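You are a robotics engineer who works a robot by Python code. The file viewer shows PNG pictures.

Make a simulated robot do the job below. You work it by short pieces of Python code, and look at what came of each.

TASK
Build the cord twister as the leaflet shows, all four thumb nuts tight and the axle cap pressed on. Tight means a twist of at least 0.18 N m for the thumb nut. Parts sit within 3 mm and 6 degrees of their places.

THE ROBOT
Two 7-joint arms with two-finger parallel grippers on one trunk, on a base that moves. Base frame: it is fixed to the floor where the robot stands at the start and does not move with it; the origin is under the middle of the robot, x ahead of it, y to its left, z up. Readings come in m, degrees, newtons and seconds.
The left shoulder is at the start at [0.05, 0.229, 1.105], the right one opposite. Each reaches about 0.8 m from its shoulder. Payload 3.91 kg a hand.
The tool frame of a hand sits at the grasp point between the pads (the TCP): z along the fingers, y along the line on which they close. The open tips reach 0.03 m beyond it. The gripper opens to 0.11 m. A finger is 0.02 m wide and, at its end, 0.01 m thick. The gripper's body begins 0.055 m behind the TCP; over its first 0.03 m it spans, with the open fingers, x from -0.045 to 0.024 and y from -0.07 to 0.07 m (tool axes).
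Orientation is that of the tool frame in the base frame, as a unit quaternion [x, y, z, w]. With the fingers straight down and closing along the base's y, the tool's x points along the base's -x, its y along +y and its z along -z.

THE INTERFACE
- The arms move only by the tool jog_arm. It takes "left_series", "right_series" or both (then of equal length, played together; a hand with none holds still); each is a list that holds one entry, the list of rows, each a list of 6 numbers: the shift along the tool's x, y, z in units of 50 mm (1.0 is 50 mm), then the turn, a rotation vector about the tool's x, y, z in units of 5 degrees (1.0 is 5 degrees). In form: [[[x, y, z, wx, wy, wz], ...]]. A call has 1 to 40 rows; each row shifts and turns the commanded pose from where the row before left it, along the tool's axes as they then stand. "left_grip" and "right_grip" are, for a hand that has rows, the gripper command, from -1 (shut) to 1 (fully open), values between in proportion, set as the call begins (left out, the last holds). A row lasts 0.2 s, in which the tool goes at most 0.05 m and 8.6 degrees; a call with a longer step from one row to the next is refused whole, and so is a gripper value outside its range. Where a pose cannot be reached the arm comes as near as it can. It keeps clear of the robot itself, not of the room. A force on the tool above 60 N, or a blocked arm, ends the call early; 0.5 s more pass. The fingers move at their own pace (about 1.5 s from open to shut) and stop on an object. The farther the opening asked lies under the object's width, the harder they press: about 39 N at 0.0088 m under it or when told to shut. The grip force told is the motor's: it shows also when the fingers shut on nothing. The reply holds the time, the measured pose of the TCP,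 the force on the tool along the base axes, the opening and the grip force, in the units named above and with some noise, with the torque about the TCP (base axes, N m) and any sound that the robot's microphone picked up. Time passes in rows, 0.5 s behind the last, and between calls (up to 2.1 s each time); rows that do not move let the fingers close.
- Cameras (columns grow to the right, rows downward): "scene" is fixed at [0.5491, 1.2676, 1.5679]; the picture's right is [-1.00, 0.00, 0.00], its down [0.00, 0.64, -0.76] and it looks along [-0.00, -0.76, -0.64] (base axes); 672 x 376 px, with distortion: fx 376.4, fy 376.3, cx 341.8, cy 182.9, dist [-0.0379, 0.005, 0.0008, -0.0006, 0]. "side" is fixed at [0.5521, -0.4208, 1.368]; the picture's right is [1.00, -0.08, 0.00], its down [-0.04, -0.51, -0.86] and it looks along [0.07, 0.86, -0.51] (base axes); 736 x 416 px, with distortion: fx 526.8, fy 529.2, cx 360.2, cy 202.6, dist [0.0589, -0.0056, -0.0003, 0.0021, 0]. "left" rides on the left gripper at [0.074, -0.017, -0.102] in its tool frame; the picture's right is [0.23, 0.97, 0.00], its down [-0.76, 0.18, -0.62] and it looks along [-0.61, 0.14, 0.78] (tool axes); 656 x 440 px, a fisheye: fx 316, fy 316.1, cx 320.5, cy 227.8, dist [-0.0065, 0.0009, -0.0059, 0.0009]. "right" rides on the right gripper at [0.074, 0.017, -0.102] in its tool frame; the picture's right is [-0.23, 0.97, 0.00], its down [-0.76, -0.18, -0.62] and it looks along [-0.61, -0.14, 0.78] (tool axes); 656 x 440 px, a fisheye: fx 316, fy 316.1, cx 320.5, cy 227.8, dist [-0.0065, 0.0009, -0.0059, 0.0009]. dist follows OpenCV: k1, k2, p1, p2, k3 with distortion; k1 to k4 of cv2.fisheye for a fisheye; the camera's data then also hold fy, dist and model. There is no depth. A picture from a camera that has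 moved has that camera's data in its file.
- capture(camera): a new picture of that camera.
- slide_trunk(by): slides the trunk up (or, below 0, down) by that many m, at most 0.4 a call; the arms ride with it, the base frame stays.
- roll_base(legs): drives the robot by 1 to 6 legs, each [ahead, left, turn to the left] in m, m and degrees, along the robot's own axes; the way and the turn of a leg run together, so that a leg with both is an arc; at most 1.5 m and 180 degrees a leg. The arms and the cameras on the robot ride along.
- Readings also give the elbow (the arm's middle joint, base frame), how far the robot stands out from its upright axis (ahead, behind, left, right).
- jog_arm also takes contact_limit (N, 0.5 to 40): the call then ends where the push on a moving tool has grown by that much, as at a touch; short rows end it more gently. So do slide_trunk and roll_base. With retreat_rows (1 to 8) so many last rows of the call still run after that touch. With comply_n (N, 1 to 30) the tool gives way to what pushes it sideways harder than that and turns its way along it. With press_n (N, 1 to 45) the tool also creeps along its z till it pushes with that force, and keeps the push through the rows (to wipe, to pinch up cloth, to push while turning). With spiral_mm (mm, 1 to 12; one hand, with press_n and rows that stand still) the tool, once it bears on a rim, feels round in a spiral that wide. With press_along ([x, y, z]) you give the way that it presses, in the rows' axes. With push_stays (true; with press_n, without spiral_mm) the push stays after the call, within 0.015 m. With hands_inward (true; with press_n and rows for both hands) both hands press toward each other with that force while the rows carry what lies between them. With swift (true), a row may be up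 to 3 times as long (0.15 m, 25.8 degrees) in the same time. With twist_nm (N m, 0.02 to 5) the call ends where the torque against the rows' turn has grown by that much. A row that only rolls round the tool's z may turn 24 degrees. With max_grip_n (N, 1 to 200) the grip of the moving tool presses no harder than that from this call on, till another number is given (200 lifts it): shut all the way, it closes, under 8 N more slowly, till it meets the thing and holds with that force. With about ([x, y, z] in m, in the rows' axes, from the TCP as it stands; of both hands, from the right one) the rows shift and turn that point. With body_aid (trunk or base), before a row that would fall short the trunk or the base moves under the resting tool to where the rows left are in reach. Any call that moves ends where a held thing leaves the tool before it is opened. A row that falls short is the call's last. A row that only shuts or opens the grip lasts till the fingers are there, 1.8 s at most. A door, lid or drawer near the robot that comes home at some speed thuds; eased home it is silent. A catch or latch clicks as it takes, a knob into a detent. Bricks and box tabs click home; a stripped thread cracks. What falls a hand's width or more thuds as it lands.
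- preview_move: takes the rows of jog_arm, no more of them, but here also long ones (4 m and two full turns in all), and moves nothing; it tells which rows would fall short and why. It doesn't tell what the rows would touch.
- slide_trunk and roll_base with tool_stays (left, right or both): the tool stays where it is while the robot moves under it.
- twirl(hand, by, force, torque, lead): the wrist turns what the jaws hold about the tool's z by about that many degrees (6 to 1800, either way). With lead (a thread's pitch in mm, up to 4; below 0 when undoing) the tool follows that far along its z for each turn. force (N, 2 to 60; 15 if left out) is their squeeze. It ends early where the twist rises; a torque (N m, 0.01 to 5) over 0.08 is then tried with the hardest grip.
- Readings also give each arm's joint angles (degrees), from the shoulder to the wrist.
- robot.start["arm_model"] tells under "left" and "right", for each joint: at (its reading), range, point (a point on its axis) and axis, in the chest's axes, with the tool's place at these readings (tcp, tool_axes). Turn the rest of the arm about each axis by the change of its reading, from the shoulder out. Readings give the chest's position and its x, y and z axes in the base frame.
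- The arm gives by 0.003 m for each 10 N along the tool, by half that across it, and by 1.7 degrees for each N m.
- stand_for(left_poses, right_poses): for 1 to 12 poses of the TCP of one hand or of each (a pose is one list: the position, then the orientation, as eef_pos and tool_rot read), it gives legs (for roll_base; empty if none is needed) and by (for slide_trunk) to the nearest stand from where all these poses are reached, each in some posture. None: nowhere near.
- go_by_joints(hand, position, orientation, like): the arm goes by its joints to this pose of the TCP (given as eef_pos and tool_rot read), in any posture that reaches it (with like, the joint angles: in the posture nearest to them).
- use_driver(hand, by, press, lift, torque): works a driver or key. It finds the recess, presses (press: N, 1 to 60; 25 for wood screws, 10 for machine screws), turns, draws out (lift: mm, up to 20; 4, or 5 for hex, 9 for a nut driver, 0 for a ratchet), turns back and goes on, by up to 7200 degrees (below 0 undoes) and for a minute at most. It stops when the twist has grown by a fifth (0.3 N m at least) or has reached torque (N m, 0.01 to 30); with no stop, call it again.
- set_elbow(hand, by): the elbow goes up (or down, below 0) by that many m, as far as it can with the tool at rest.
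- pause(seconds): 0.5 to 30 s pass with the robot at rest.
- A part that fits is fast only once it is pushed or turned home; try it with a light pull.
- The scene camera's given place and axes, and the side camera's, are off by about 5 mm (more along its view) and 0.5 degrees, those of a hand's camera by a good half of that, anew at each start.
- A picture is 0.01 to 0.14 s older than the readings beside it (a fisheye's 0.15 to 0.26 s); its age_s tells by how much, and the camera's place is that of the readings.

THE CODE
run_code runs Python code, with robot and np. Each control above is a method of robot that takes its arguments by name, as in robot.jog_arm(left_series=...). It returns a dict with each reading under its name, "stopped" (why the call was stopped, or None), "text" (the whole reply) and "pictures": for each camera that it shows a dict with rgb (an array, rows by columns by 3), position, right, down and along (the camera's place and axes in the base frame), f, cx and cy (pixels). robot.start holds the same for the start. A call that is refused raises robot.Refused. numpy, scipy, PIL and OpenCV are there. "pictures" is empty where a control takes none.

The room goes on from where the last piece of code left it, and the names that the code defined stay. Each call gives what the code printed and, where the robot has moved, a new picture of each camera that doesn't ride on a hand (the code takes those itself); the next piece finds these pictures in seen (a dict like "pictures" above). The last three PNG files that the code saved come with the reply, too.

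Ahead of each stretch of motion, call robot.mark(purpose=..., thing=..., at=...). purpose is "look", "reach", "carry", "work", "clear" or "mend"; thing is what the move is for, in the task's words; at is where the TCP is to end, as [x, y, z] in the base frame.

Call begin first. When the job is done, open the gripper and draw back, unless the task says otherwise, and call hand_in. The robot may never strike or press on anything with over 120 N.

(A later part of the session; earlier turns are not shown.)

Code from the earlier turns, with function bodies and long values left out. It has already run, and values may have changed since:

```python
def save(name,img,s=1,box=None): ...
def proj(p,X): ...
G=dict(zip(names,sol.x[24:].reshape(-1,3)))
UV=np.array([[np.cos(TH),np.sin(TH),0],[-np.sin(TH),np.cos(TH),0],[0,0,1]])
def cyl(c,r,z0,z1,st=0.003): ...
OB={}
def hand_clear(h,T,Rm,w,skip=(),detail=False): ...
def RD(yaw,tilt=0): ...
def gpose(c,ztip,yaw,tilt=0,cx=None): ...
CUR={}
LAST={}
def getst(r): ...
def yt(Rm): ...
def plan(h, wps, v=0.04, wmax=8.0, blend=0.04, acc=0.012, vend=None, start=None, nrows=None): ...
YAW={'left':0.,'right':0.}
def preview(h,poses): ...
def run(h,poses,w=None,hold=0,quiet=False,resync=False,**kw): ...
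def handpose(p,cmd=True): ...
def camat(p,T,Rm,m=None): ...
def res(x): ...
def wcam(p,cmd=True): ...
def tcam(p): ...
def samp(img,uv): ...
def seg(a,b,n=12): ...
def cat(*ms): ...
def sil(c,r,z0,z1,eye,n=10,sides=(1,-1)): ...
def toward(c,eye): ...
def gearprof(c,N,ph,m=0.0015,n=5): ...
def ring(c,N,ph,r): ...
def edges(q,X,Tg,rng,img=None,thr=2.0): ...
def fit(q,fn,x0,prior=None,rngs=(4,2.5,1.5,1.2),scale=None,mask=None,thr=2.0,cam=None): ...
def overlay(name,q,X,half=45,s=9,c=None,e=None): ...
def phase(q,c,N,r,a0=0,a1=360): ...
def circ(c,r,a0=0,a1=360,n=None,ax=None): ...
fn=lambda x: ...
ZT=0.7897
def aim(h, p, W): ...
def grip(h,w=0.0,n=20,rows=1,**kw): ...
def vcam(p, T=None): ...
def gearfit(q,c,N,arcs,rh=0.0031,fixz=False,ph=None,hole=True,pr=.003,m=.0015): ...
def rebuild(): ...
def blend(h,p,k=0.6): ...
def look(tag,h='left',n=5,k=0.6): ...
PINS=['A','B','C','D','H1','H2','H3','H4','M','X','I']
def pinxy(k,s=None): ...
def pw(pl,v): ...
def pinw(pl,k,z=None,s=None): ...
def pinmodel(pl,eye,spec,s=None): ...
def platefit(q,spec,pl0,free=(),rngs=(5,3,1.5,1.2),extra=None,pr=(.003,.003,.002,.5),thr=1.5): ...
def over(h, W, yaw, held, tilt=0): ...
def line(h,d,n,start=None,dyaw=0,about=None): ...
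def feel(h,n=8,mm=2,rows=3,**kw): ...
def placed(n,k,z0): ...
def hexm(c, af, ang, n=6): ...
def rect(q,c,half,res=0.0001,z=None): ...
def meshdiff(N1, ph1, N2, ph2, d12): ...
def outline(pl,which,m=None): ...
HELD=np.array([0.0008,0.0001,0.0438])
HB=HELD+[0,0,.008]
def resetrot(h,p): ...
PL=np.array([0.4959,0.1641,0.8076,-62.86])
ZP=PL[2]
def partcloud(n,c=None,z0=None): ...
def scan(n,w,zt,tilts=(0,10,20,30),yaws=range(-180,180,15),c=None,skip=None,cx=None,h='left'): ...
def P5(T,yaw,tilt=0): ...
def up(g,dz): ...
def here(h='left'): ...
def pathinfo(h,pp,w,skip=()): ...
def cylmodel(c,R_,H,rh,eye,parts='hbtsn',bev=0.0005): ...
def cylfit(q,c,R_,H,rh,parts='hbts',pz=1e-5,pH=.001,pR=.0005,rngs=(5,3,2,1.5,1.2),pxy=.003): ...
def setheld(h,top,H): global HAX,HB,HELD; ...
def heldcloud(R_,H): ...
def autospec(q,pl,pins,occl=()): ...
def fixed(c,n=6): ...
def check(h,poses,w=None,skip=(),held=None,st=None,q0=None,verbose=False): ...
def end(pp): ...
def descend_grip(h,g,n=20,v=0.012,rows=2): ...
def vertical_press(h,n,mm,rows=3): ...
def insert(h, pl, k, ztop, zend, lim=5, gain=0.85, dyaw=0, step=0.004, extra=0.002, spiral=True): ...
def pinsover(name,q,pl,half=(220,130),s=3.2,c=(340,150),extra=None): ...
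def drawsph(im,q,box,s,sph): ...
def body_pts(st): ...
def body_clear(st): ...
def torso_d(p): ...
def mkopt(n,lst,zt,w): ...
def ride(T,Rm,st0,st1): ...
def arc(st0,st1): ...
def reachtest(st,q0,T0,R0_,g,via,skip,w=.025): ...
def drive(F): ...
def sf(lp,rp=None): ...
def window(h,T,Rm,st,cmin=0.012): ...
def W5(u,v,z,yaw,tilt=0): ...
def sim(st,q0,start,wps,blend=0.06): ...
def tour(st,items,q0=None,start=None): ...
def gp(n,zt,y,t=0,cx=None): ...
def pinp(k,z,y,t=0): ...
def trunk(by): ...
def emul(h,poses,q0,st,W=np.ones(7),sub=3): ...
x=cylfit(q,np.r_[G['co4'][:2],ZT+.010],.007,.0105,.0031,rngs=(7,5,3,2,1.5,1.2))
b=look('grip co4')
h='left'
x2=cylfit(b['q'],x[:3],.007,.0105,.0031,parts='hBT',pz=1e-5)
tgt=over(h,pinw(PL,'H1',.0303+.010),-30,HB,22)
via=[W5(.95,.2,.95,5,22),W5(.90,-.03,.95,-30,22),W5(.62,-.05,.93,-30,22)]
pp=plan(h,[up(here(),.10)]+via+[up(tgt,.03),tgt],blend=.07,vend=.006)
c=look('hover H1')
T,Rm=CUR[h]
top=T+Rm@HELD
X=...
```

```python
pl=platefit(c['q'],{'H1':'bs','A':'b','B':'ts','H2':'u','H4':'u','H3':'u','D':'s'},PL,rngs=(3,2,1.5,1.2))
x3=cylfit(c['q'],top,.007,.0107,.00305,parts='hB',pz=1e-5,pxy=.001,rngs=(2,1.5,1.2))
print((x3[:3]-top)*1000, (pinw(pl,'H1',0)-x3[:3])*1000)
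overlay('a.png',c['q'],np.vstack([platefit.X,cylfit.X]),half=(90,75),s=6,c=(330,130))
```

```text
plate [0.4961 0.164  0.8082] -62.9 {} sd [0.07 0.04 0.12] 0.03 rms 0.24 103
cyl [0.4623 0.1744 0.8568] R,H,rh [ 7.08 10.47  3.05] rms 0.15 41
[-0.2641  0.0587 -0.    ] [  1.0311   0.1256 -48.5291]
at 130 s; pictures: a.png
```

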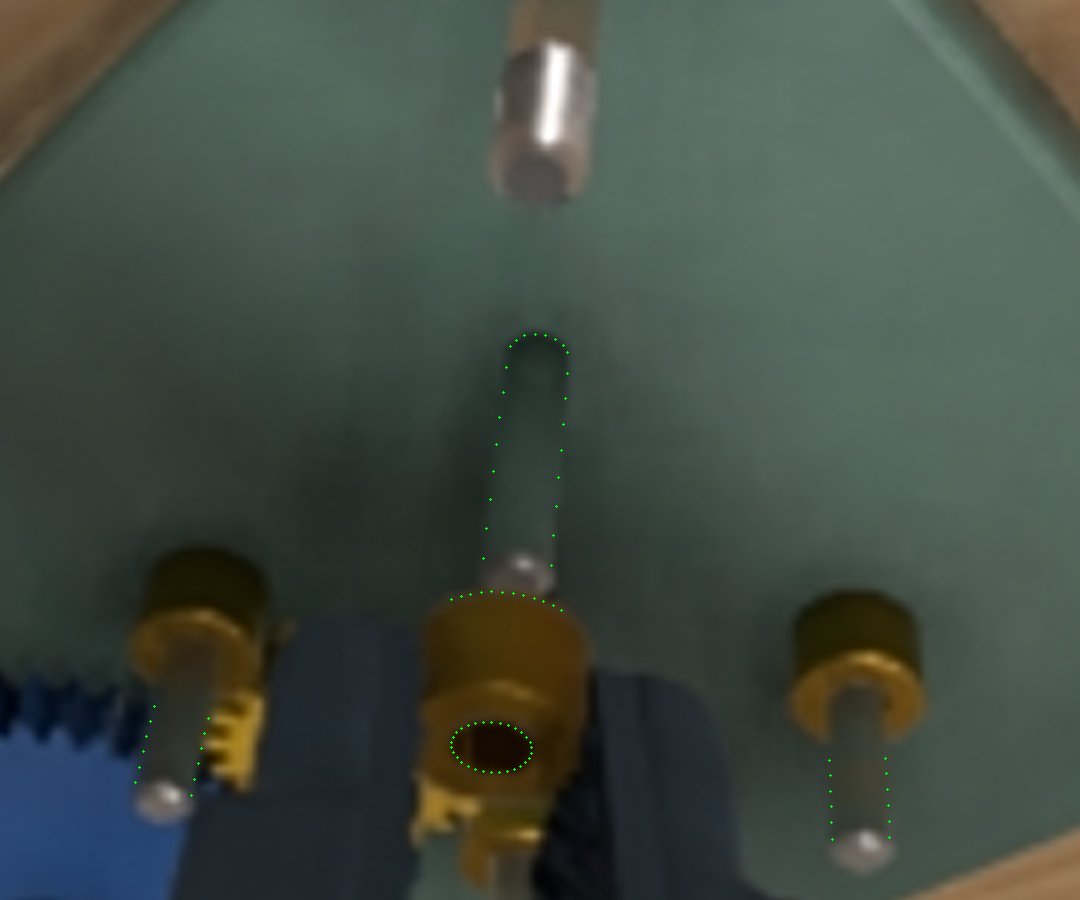

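```python
setheld(h,(x3[:3]+top)/2,.010)
robot.mark(purpose='carry',thing='brass collar',at=[float(v) for v in over(h,pinw(pl,'H1',0),-30,HB,22)[:3]])
left=insert(h,pl,'H1',.0303,0,lim=4,extra=.001)
d=look('seated H1')
T,Rm=CUR[h]
overlay('a.png',d['q'],np.vstack([cylmodel(pinw(pl,'H1',.010),.007,.0105,.00305,d['q']['position'],'hBT')[0],circ(pinw(pl,'H1'),.0028)[0]]),half=(90,75),s=6,c=(330,130))
```

```text
offset [  0.9    0.15 -38.53] gap 8.2
t133.0 l [0.4596 0.1781 0.8408] ytr [-30.   22.2  -0. ] err [1.9 0.5 0.1] F [0.7, -0.2, 0.7] M [0.02, -0.05, -0.01] w 0.0117 9.9 q [65.4, 48.3, -102.4, 122.9, 36.0, -78.0, 102.0] phi 89.0 stop: None
   >> left joints allow a turn about the tool's z of: [300.0, -150.0]
   >> stops so far: 1
bottom now at -1.0 mm
at 133 s; pictures: scene, side, a.png
```

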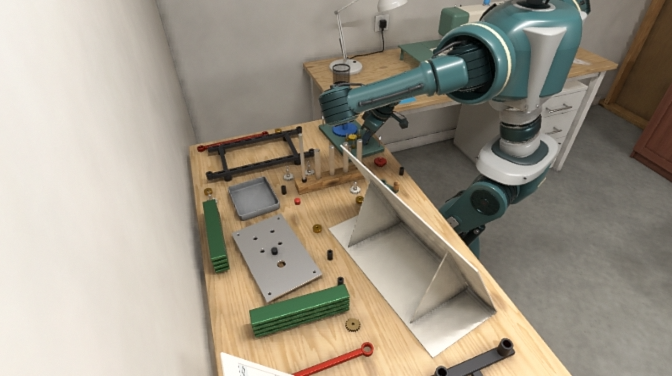

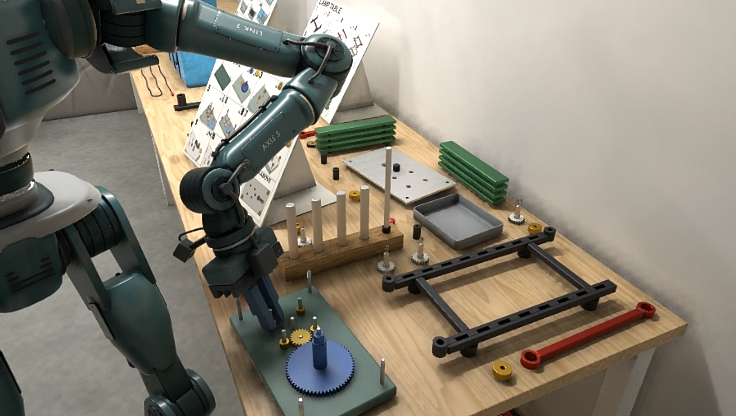

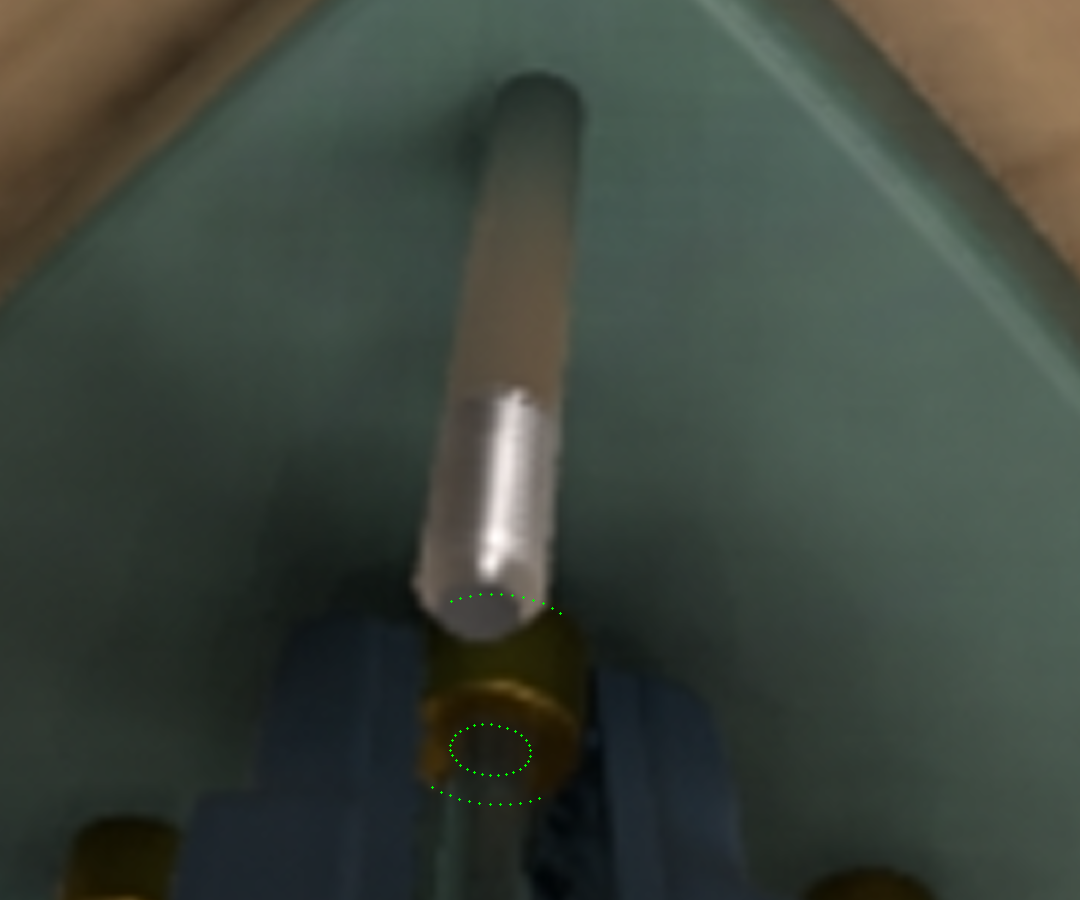

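```python
placed('co4','H1',0)
scan('red',.056,.005,tilts=(0,10,15,22),yaws=range(-120,91,15))
scan('M',.052,.005+ZP-ZT+ZT,tilts=(0,),yaws=range(-120,91,15),c=pinw(PL,'M'),skip=('pinM','base'))
for t in (0,10,15,22):
    print(t,[(y,hand_clear(h,*gpose(pinw(PL,'M'),ZP+.008,y,t),.05,skip=('pinM','base'),detail=True)[0]) for y in (-70,-63,-55,20,27,35)])
st=getst(LAST)
for y,t in [(-63,0),(-63,15),(-45,0),(-45,15),(-30,15),(-15,15),(0,15),(27,15),(27,0)]:
    print(y,t)
    g=P5(gpose(G['red'],ZT+.008,y,t)[0],y,t)
    for y2 in (-63,27):
        if abs(y2-y)>60: continue
        m=P5(gpose(pinw(PL,'M'),ZP+.008,y2,t)[0],y2,t)
        tour(st,[('red',[up(here(),.055),up(g,.085),g]),('M',[up(g,.08),up(m,.06),m])])
```

```text
red       -120 -105  -90  -75  -60  -45  -30  -15    0   15   30   45   60   75   90
  tilt  0   99   99   99   99   99   99   99   99   99   99   99   99   99   99   99
  tilt 10   99   99   99   99   99   99   99   99   99   99   99   99   99   99   99
  tilt 15   99   99   99   99   99   99   99   99   99   99   99   99   99   99   99
  tilt 22   99   99   99   99   99   99   99   99   99   99   99   99   99   99   99
M         -120 -105  -90  -75  -60  -45  -30  -15    0   15   30   45   60   75   90
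  tilt  0   -4   -4   -4    0    5   -2   -4   -4   -4   -3   -3   -2   -4   -4   -4
0 [(-70, (0.0034, 'co3')), (-63, (0.0066, 'co3')), (-55, (0.0031, 'co1')), (20, (-0.0007, 'pinI')), (27, (-0.0007, 'pinI')), (35, (-0.0007, 'pinI'))]
10 [(-70, (0.0024, 'co3')), (-63, (0.0053, 'co3')), (-55, (0.0022, 'co1')), (20, (0.0001, 'yel')), (27, (0.0, 'yel')), (35, (-0.0004, 'pinI'))]
15 [(-70, (0.0034, 'co3')), (-63, (0.0055, 'co3')), (-55, (0.0034, 'co1')), (20, (0.0001, 'yel')), (27, (0.0, 'yel')), (35, (-0.0005, 'pinI'))]
22 [(-70, (0.0027, 'pinH1')), (-63, (0.0052, 'pinH2')), (-55, (0.0025, 'pinH2')), (20, (0.0001, 'yel')), (27, (0.0, 'yel')), (35, (-0.0004, 'pinI'))]
-63 0
   red      arm  12@ 9/10 j4:  8 torso 123 short  0 q[67, 60, -108, 128, 56, -69, 59]
   M        arm  14@ 0/ 9 j4: 10 torso 135 short  0 q[74, 47, -101, 105, 73, -71, 44]
-63 15
   red      arm  18@ 9/10 j4:  2 torso 103 short  4 q[68, 66, -117, 136, 32, -61, 71]
   M        arm  21@ 0/ 9 j4:  2 torso 110 short  0 q[78, 53, -110, 115, 55, -58, 57]
-45 0
   red      arm   6@ 8/ 9 j4:  8 torso 121 short  0 q[65, 61, -105, 128, 56, -70, 76]
   M        arm   8@ 0/ 9 j4: 10 torso 135 short  0 q[73, 47, -100, 105, 72, -71, 44]
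-45 15
   red      arm  21@ 8/ 9 j4:  2 torso  97 short  9 q[72, 61, -122, 136, 30, -67, 94]
   M        arm  24@ 0/ 9 j4:  2 torso  99 short  4 q[86, 51, -121, 115, 56, -53, 61]
-30 15
   red      arm  13@ 8/ 9 j4:  2 torso  87 short  9 q[69, 59, -118, 136, 32, -73, 109]
   M        arm  15@ 0/10 j4:  2 torso  88 short  0 q[80, 53, -114, 115, 56, -56, 58]
   red      arm  13@ 8/ 9 j4:  2 torso  87 short  9 q[69, 59, -118, 136, 32, -73, 109]
   M        arm  15@ 0/12 j4:  2 torso  86 short  0 q[72, 40, -101, 106, 61, -85, 145]
-15 15
   red      arm -13@ 8/ 9 j4:  3 torso  81 short  0 q[58, 58, -105, 135, 33, -82, 119]
   M        arm -11@ 0/11 j4:  3 torso  84 short  0 q[71, 54, -102, 115, 54, -61, 54]
   red      arm -13@ 8/ 9 j4:  3 torso  81 short  0 q[58, 58, -105, 135, 33, -82, 119]
   M        arm -11@ 0/11 j4:  3 torso  83 short  0 q[64, 41, -91, 106, 56, -90, 141]
0 15
   red      arm -13@ 9/10 j4:  4 torso  81 short  0 q[57, 55, -102, 133, 37, -86, 133]
   M        arm -12@ 0/ 9 j4:  5 torso  83 short  0 q[63, 41, -90, 106, 56, -91, 141]
27 15
   red      arm -10@11/12 j4:  7 torso  88 short  0 q[54, 52, -96, 129, 44, -93, 156]
   M        arm  -9@ 0/ 9 j4:  9 torso  94 short  0 q[63, 41, -89, 106, 56, -91, 141]
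27 0
   red      arm -16@12/13 j4:  9 torso 118 short  0 q[54, 62, -93, 128, 54, -75, 145]
   M        arm -13@ 0/ 9 j4: 10 torso 135 short  0 q[63, 48, -87, 105, 68, -78, 132]
at 133 s; pictures: none, as the robot has not moved
```

```python
scan('red',.056,ZT+.008,tilts=(0,10,15,22),yaws=range(-120,91,15))
st=getst(LAST); print(st, {k:v for k,v in LAST.items() if 'trunk' in k})
for dz in (0.03,0.05,0.065):
  s1=(st[0],st[1],st[2],st[3]+dz); s0=ride(*CUR[h],st,s1); hh=up(here(),max(dz,.055))
  for y,t in [(-63,0),(-63,15),(-63,22),(-50,22)]:
    print(dz,y,t)
    g=P5(gpose(G['red'],ZT+.008,y,t)[0],y,t); m=P5(gpose(pinw(PL,'M'),ZP+.008,-63,t)[0],-63,t)
    tour(s1,[('red',[hh,up(g,.085),g]),('M',[up(g,.08),up(m,.06),m])])
```

```text
red       -120 -105  -90  -75  -60  -45  -30  -15    0   15   30   45   60   75   90
  tilt  0   18   23   18   18   18   18   22   21   17   16   17   16   18   23   18
  tilt 10   15   14   11   17   19   20   24   20   17   16   17   16   18   22   21
  tilt 15    4    5    9   17   20   21   25   20   16   16   17   16   18   21   23
  tilt 22   -7   -3    9   17   20   23   25   19   16   16   17   16   17   19   23
(np.float64(0.0592), np.float64(0.3186), np.float64(-45.660405803783476), np.float64(1.2063)) {'trunk travel left (down, up)': [-0.424, 0.079]}
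0.03 -63 0
   red      arm  33@ 9/10 j4: 11 torso 129 short  0 q[65, 58, -111, 124, 53, -65, 60]
   M        arm  35@ 0/ 9 j4: 13 torso 142 short  0 q[72, 45, -104, 101, 71, -67, 44]
0.03 -63 15
   red      arm  29@ 8/ 9 j4:  5 torso 109 short  0 q[61, 64, -114, 131, 28, -59, 71]
   M        arm  32@ 0/ 9 j4:  5 torso 119 short  0 q[71, 52, -107, 112, 51, -56, 57]
0.03 -63 22
   red      arm  27@ 8/ 9 j4:  2 torso 101 short  0 q[58, 66, -116, 133, 14, -56, 78]
   M        arm  31@ 0/ 9 j4:  3 torso 113 short  0 q[70, 55, -109, 115, 40, -52, 64]
0.03 -50 22
   red      arm  16@ 7/ 8 j4:  2 torso  92 short  0 q[57, 63, -115, 133, 13, -65, 92]
   M        arm  19@ 0/ 9 j4:  2 torso  99 short  0 q[70, 55, -109, 115, 40, -52, 64]
0.05 -63 0
   red      arm  46@ 9/10 j4: 13 torso 135 short  0 q[64, 56, -112, 121, 51, -63, 60]
   M        arm  49@ 0/ 9 j4: 16 torso 149 short  0 q[70, 44, -106, 99, 70, -64, 44]
0.05 -63 15
   red      arm  40@ 8/ 9 j4:  7 torso 116 short  0 q[60, 62, -116, 128, 25, -57, 73]
   M        arm  44@ 0/ 9 j4:  8 torso 126 short  0 q[70, 50, -109, 109, 49, -54, 58]
0.05 -63 22
   red      arm  38@ 8/ 9 j4:  5 torso 108 short  0 q[57, 64, -117, 129, 11, -55, 80]
   M        arm  42@ 0/ 9 j4:  6 torso 122 short  0 q[68, 53, -111, 113, 37, -50, 66]
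0.05 -50 22
   red      arm  27@ 7/ 8 j4:  5 torso  98 short  0 q[55, 61, -116, 130, 11, -63, 94]
   M        arm  30@ 0/ 9 j4:  6 torso 108 short  0 q[68, 53, -111, 113, 37, -50, 65]
0.065 -63 0
   red      arm  56@ 9/10 j4: 15 torso 137 short  0 q[62, 55, -113, 118, 50, -61, 61]
   M        arm  58@ 0/ 9 j4: 18 torso 155 short  0 q[69, 43, -107, 97, 69, -62, 44]
0.065 -63 15
   red      arm  49@ 8/ 9 j4:  9 torso 120 short  0 q[58, 60, -116, 125, 23, -55, 74]
   M        arm  52@ 0/ 9 j4: 10 torso 133 short  0 q[68, 49, -110, 107, 48, -52, 58]
0.065 -63 22
   red      arm  46@ 8/ 9 j4:  7 torso 114 short  0 q[55, 62, -118, 126, 9, -53, 82]
   M        arm  50@ 0/ 9 j4:  9 torso 129 short  0 q[67, 52, -112, 110, 36, -48, 67]
0.065 -50 22
   red      arm  35@ 7/ 8 j4:  7 torso 104 short  0 q[53, 59, -116, 127, 9, -62, 95]
   M        arm  38@ 0/ 9 j4:  8 torso 116 short  0 q[67, 52, -112, 110, 36, -48, 67]
at 133 s; pictures: none, as the robot has not moved
```

```python
print(body_clear((st[0],st[1],st[2],st[3]+.055)))
robot.mark(purpose='clear',thing='brass collar',at=[float(v) for v in CUR[h][0]+[0,0,.055]])
grip(h,.022,n=None)
trunk(.055)
y_=yt(CUR[h][1])[0]; YAW[h]=y_
g=P5(gpose(G['red'],ZT+.008,-63,20)[0],-63,20)
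pp=plan(h,[up(g,.045)],blend=.05,vend=.008)
check(h,pp,w=.058)
```

```text
0.06347462747850176
t133.6 l [0.4595 0.1781 0.8407] ytr [-30.   22.2  -0. ] err [ 1.1  0.6 -0.4] F [-0.8, -0.8, -0.1] M [-0.01, 0.02, 0.04] w 0.0216 0.0 q [65.3, 48.3, -102.4, 122.9, 36.0, -78.0, 101.9] phi 89.0 stop: None
   >> left joints allow a turn about the tool's z of: [300.0, -150.0]
   >> stops so far: 1
t134.9 l [0.4584 0.1768 0.8977] ytr [-30.   22.2  -0. ] err [0. 0. 0.] F [-1.0, -0.8, -0.1] M [-0.01, -0.02, 0.04] w 0.0216 0.0 q [65.6, 48.3, -102.5, 123.0, 36.2, -78.1, 102.0] phi 90.0 stop: None
   >> stops so far: 1
(np.float64(0.0587), np.float64(0.3185), np.float64(-45.660405803783476), np.float64(1.259))
rows 9 hand [('pinA', (6, 3)), ('rod1', (29, 8)), ('pinH2', (36, 0))] arm 53 mm @3 joint 4 margin 8 @8 short 0.0 maxstep 5 end q [  63.   68. -117.  136.   21.  -58.   75.]
at 135 s; pictures: scene, side
```

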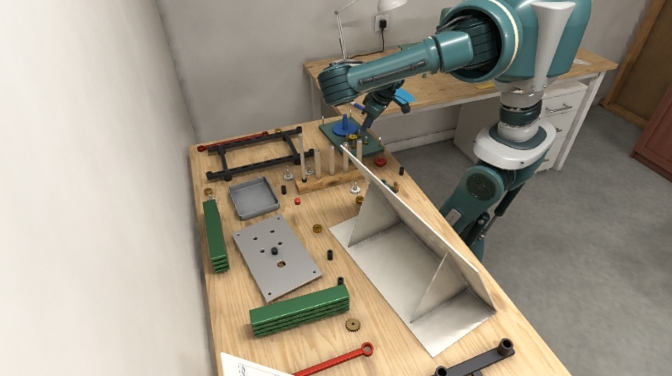

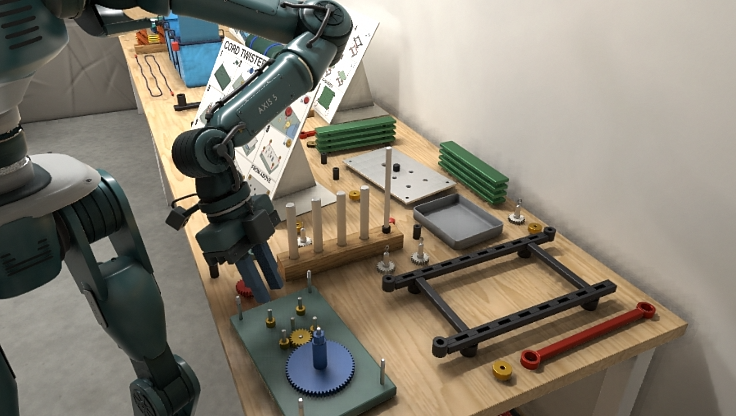

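```python
hv=up(g,.04); mid=hv.copy(); mid[:3]=[g[0]+.006,g[1]-.025,0.905]; mid[3]=-57
pp=plan(h,[mid,hv],blend=.03,vend=.008); check(h,pp,w=.058)
robot.mark(purpose='reach',thing='red compound gear',at=[float(v) for v in g[:3]])
r=run(h,pp,w=.058,hold=3)
a=look('pre red')
cc=np.r_[G['red'][:2],ZT+.018]
overlay('a.png',a['q'],np.vstack([circ(cc,.0225)[0],circ(cc+[0,0,.006],.003)[0],circ(cc-[0,0,.018],.0135)[0]]),half=(75,60),s=8)
```

```text
rows 9 hand [('pinA', (21, 3)), ('rod1', (28, 8)), ('pinH2', (37, 0))] arm 59 mm @3 joint 4 margin 7 @5 short 0.0 maxstep 6 end q [  62.   67. -116.  135.   20.  -58.   75.]
t137.3 l [0.415  0.2783 0.869 ] ytr [-62.7  20.   -0.1] err [-1.3  1.  -0.3] F [0.3, -0.2, 1.1] M [0.0, 0.0, 0.0] w 0.0578 0.1 q [62.5, 67.3, -116.5, 135.5, 20.3, -58.4, 75.2] phi 76.0 stop: None
   >> left joints allow a turn about the tool's z of: [260.0, -110.0]
   >> stops so far: 1
at 137 s; pictures: scene, side, a.png
```

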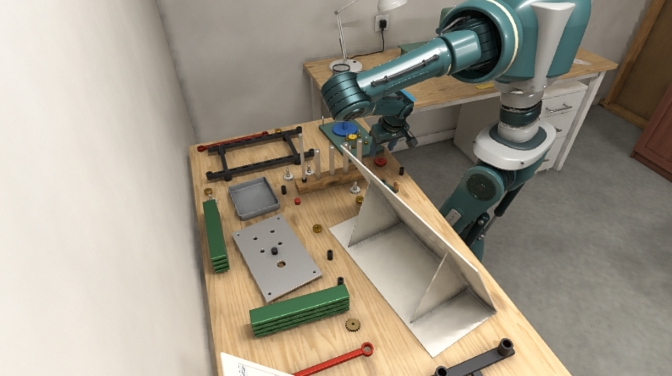

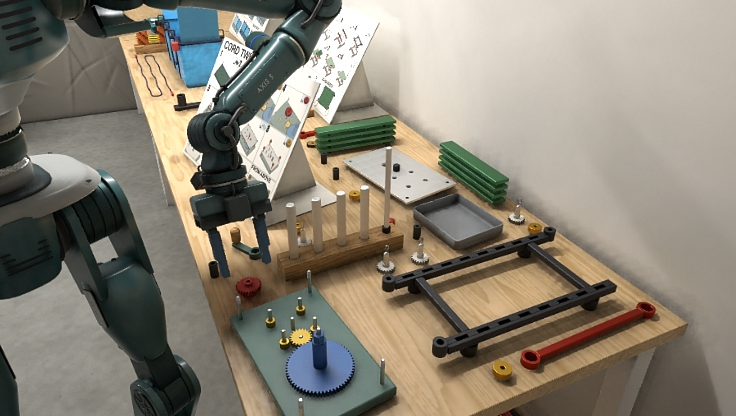

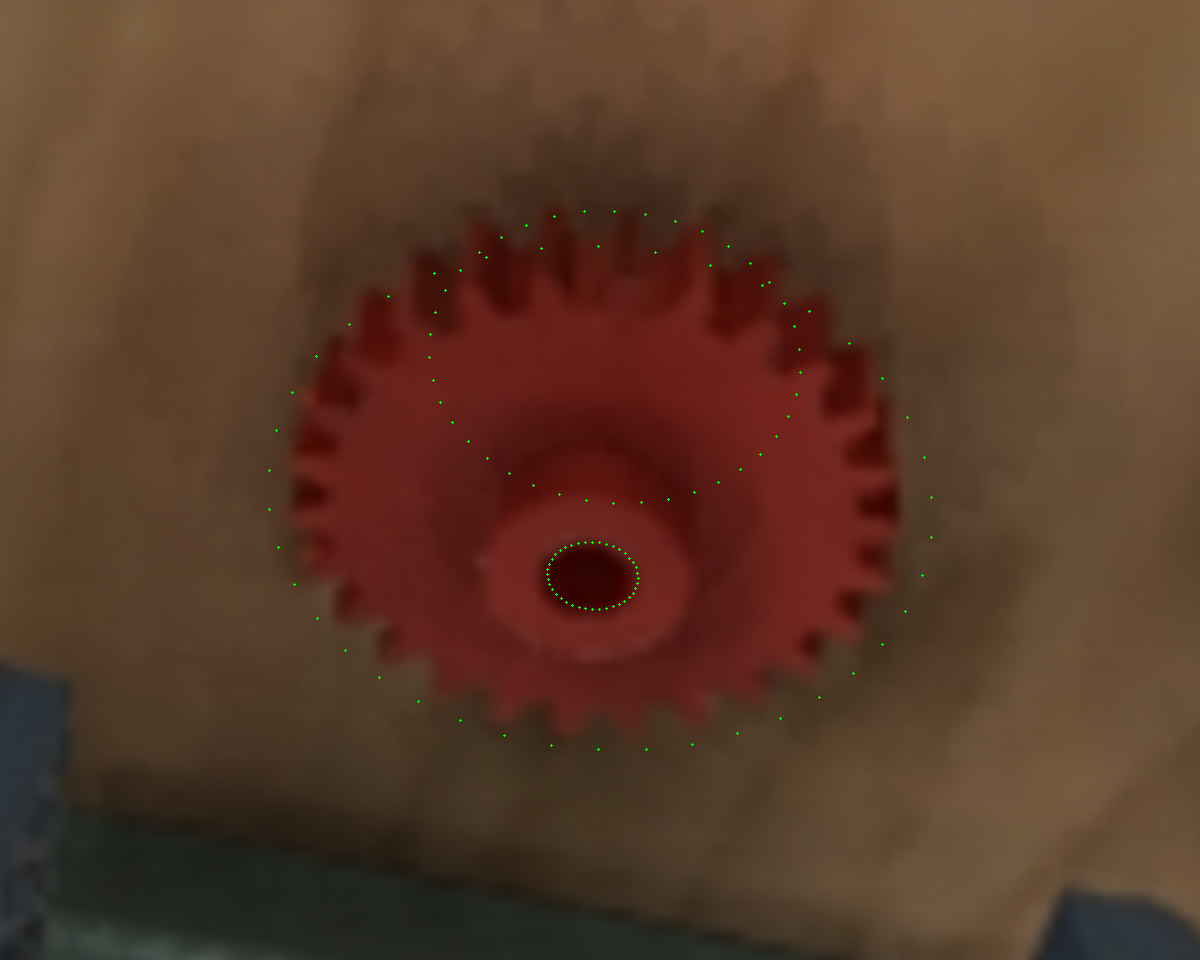

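```python
q=a['q']
xh=fit(q,lambda x:cat(circ([x[0],x[1],ZT+.024],x[2]),circ([x[0],x[1],ZT+.0237],x[3],toward(cc,q['position'])+90,toward(cc,q['position'])+270,16)),[cc[0],cc[1],.003,.007],prior=[.003,.003,.0005,.001]); print(xh)
cc=np.r_[xh[:2],ZT+.018]
for N in range(22,31): print(N,[np.round(phase(q,cc,N,r_),2) for r_ in (.0185,.0195,.0205)])
im=rect(q,cc,.028,.00007); save('a.png',np.clip(im*2.0,0,255).astype(np.uint8))
```

```text
[0.4195 0.2703 0.0031 0.0072]
22 [array([-3.34,  0.67]), array([-4.46,  0.52]), array([4.51, 0.56])]
23 [array([-3.77,  0.39]), array([-6.19,  0.92]), array([-4.68,  0.72])]
24 [array([-1.22,  1.09]), array([-2.97,  1.14]), array([-3.63,  1.42])]
25 [array([-0.93,  0.73]), array([-1.94,  1.42]), array([-3.24,  1.06])]
26 [array([0.57, 6.3 ]), array([0.51, 7.6 ]), array([0.65, 4.38])]
27 [array([4.1 , 1.09]), array([4.25, 2.29]), array([5.3 , 1.63])]
28 [array([3.31, 1.55]), array([3.4 , 0.96]), array([-3.79,  0.29])]
29 [array([5.86, 0.79]), array([-5.34,  1.22]), array([-5.36,  0.53])]
30 [array([-5.64,  0.41]), array([1.13, 0.07]), array([-0.89,  0.87])]
at 137 s; pictures: a.png
```

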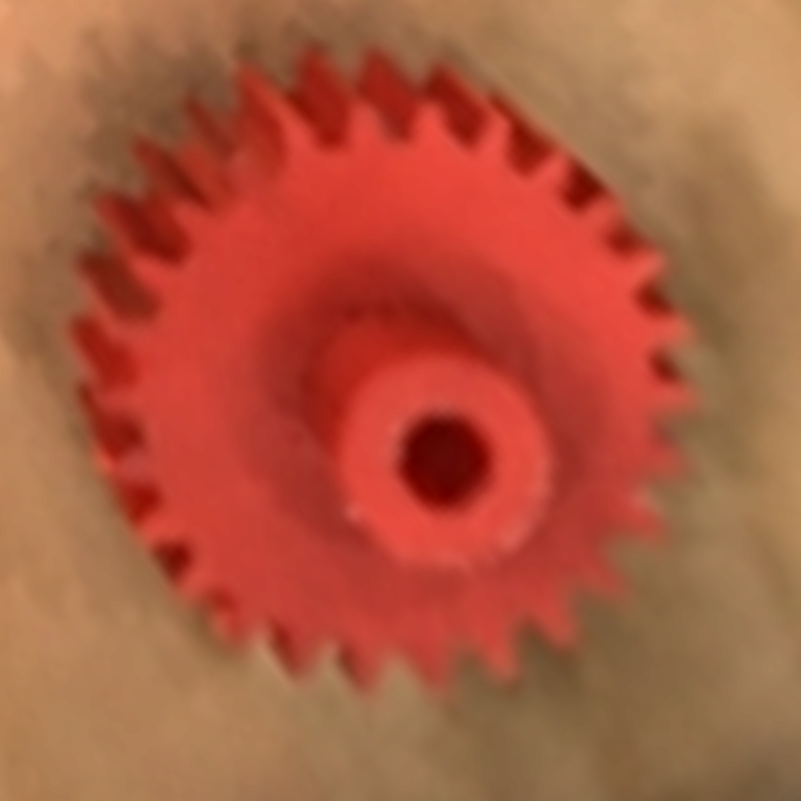

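```python
xr=gearfit(q,cc,26,[(0,360)],hole=False,ph=.55); print(xr,fit.rms,fit.n, xr[2]-ZT)
xr2=gearfit(q,cc,26,[(0,360)],hole=False,ph=.55,fixz=True); print(xr2,fit.rms,fit.n); X1=gearfit.X
xh2=fit(q,lambda x:cat(circ([xr2[0],xr2[1],x[0]],x[1])),[ZT+.024,.003],prior=[.003,.0005]); print(xh2, xh2[0]-ZT)
xb=gearfit(q,xr2[:3]-[0,0,.008],26,[(70,170)],hole=False,ph=xr2[3]); print(xb,xb[2]-ZT)
overlay('a.png',q,np.vstack([X1,gearfit.X]),half=(55,45),s=10)
```

```text
[0.4194 0.2706 0.8078 0.4735 0.0004 0.0031] 0.14720099315986382 151 0.01814074066714577
[0.4194 0.2705 0.8077 0.4718 0.0004 0.0031] 0.15168438427509207 151
[0.8138 0.0031] 0.02411450581980057
[0.4193 0.2708 0.8003 0.3613 0.0004 0.0031] 0.010590347538529277
at 137 s; pictures: a.png
```

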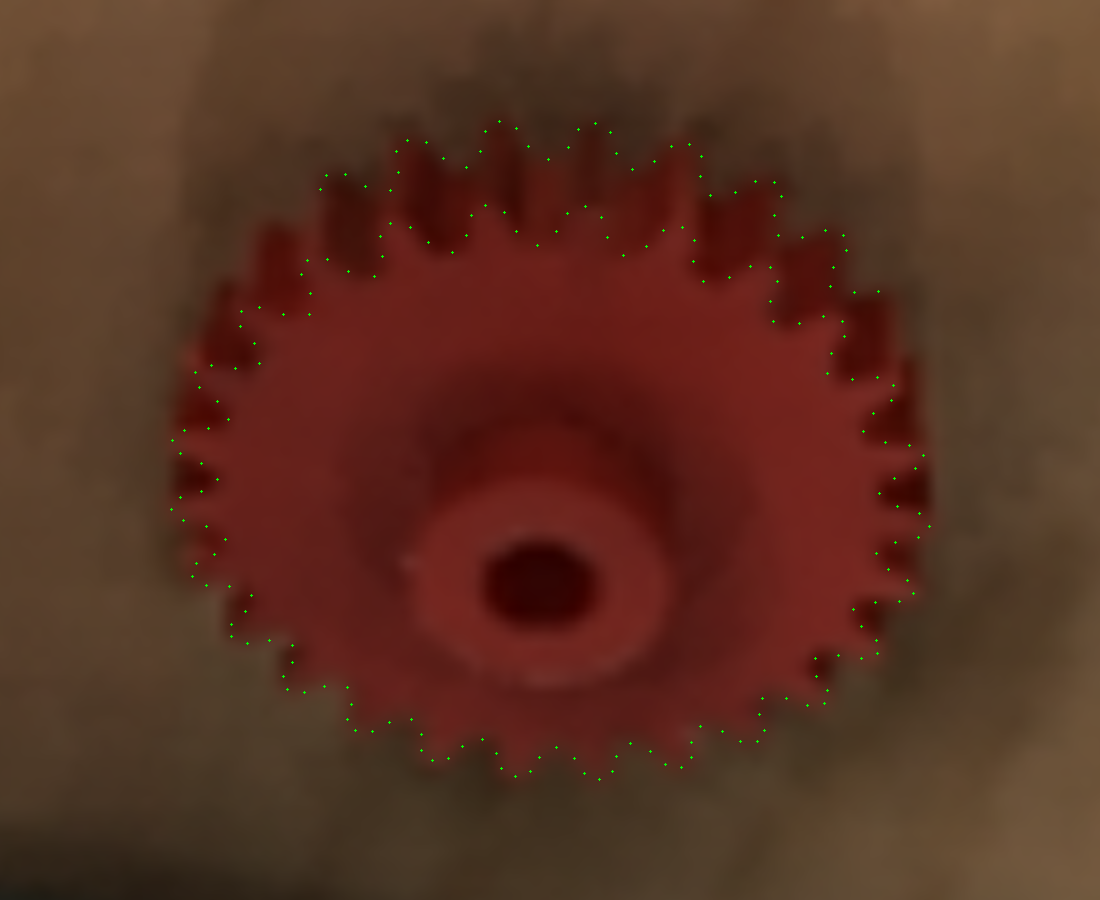

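```python
G['red']=np.r_[xr2[:2],ZT+.024]
g=P5(gpose(G['red'],ZT+.006,-63,20,.003)[0],-63,20)
print(hand_clear(h,*gpose(pinw(PL,'M'),ZP+.006,-63,20,.003),.048,skip=('pinM','base'),detail=True))
check(h,plan(h,[g],v=.02),skip=('red',))
robot.mark(purpose='reach',thing='red compound gear',at=[float(v) for v in g[:3]])
ok=descend_grip(h,g,n=15,v=.02); print(ok)
b=look('grip red',n=8)
xg=gearfit(b['q'],xr2[:3],26,[(-120,-5),(60,175)],hole=False,ph=xr2[3],fixz=True); print(xg,fit.rms,fit.n)
t=overlay(None,b['q'],np.vstack([gearfit.X,circ(np.r_[xg[:2],ZT],.0135,60,180)[0]]),half=(70,60),s=8); save('a.png',np.clip(t*1.8,0,255).astype(np.uint8))
```

```text
[(0.0047, 'pinH1'), (0.0048, 'pinH2'), (0.0052, 'co3'), (0.0053, 'co1')]
rows 4 hand [('block', (19, 3))] arm 40 mm @3 joint 4 margin 10 @0 short 0.0 maxstep 3 end q [  58.   63. -117.  128.   15.  -55.   79.]
t139.6 l [0.4172 0.2781 0.8253] ytr [-63.2  20.    0. ] err [ 1.2  1.  -2. ] F [0.0, 0.1, -0.5] M [0.01, 0.02, -0.02] w 0.0578 0.1 q [56.9, 63.4, -116.5, 128.0, 15.0, -54.3, 77.8] phi 73.0 stop: None
   >> left joints allow a turn about the tool's z of: [270.0, -190.0]
   >> stops so far: 1
t141.1 l [0.4152 0.2781 0.8271] ytr [-63.2  20.    0. ] err [-0.8  1.  -0.2] F [-0.7, 0.0, -0.3] M [-0.02, 0.0, 0.01] w 0.0368 11.9 q [56.8, 63.3, -116.5, 128.0, 14.9, -54.4, 77.9] phi 73.0 stop: None
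   >> left joints allow a turn about the tool's z of: [270.0, -190.0]
   >> stops so far: 1
True
[0.4195 0.27   0.8077 0.8427 0.0003 0.0031] 0.21386264284802337 95
at 141 s; pictures: scene, side, a.png
```

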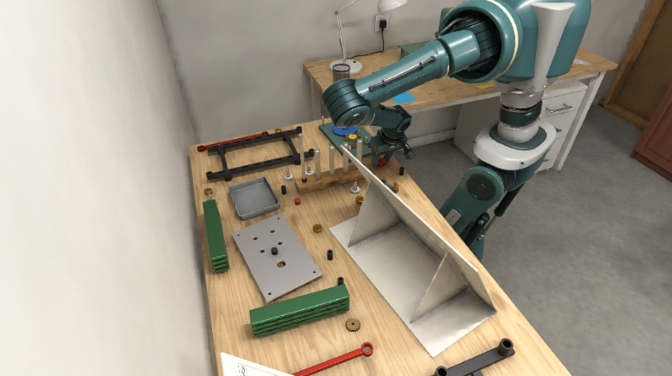

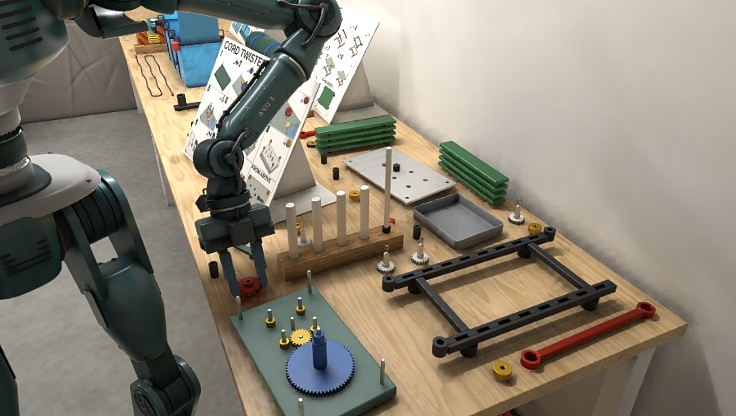

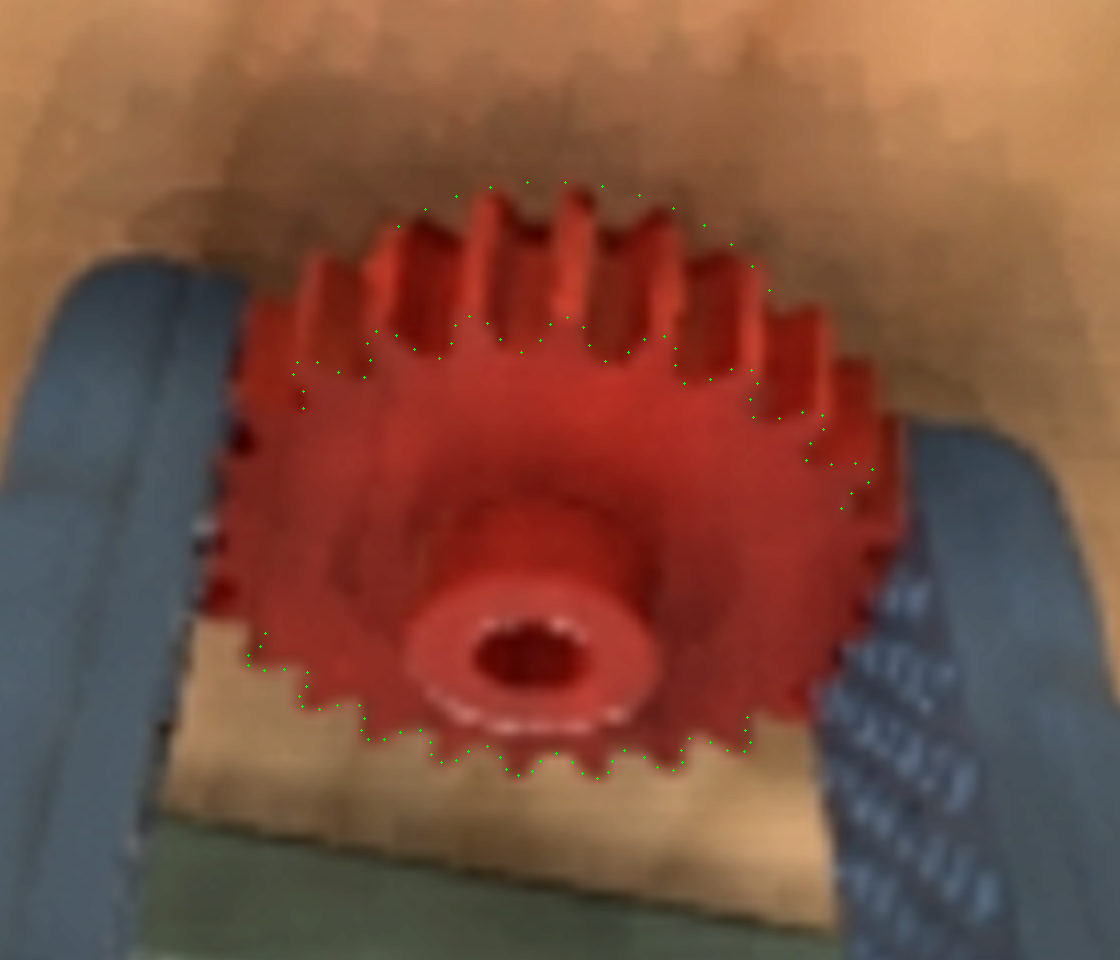

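```python
setheld(h,np.r_[xg[:2],ZT+.024],.024); print(HELD*1000,HB*1000); PHR=xg[3]-YAW[h]
del OB['red']
tgt=over(h,pinw(PL,'M',.030),-63,HB,20)
pp=plan(h,[up(here(),.068),up(tgt,.022),tgt],blend=.035,vend=.006)
check(h,pp,held=np.vstack([cyl([0,0],.021,-.014,-.006),cyl([0,0],.0135,-.024,-.014)])@CUR[h][1]+HELD)
robot.mark(purpose='carry',thing='red compound gear',at=[float(v) for v in tgt[:3]])
r=run(h,pp,hold=3)
c=look('hover M',n=10)
T,Rm=CUR[h]; top=T+Rm@HELD
xg2=gearfit(c['q'],top-[0,0,.006],26,[(-120,-5),(60,175)],hole=False,ph=PHR+YAW[h],fixz=True); print(xg2,(xg2[:2]-top[:2])*1000,fit.rms,fit.n)
X=np.vstack([gearfit.X]+[np.vstack([circ(pinw(PL,k),.0028,n=12)[0],circ(pinw(PL,k,0),.003,n=12)[0]]) for k in PINS])
overlay('a.png',c['q'],X,half=(200,150),s=3,c=(330,170))
t=overlay(None,c['q'],gearfit.X[:1],half=(60,50),s=9,c=proj(c['q'],top[None]-[0,0,.014])[0]); save('b.png',np.clip(t*1.8,0,255).astype(np.uint8))
```

```text
[-3.1602  0.0716 15.1193] [ 5.0524  0.0709 37.6704]
rows 10 hand [('pinH1', (15, 9)), ('pinA', (23, 4)), ('rod1', (27, 0))] arm 42 mm @0 joint 4 margin 8 @2 short 0.0 maxstep 8 end q [  71.   54. -110.  115.   44.  -54.   62.]
  held [34 38 52 36 31 22 21 20 15 13]
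t143.8 l [0.4919 0.1726 0.8738] ytr [-63.2  20.    0. ] err [-0.2  1.3 -0.9] F [-0.2, -0.4, -0.1] M [0.0, 0.02, -0.02] w 0.0368 12.2 q [71.5, 54.3, -109.8, 115.2, 43.7, -53.3, 61.7] phi 79.0 stop: None
   >> left joints allow a turn about the tool's z of: [260.0, -190.0]
   >> stops so far: 1
[0.4957 0.1646 0.8548 0.8462 0.0003 0.0031] [-0.0503  0.0501] 0.22258193097638163 94
at 144 s; pictures: scene, side, a.png, b.png
```

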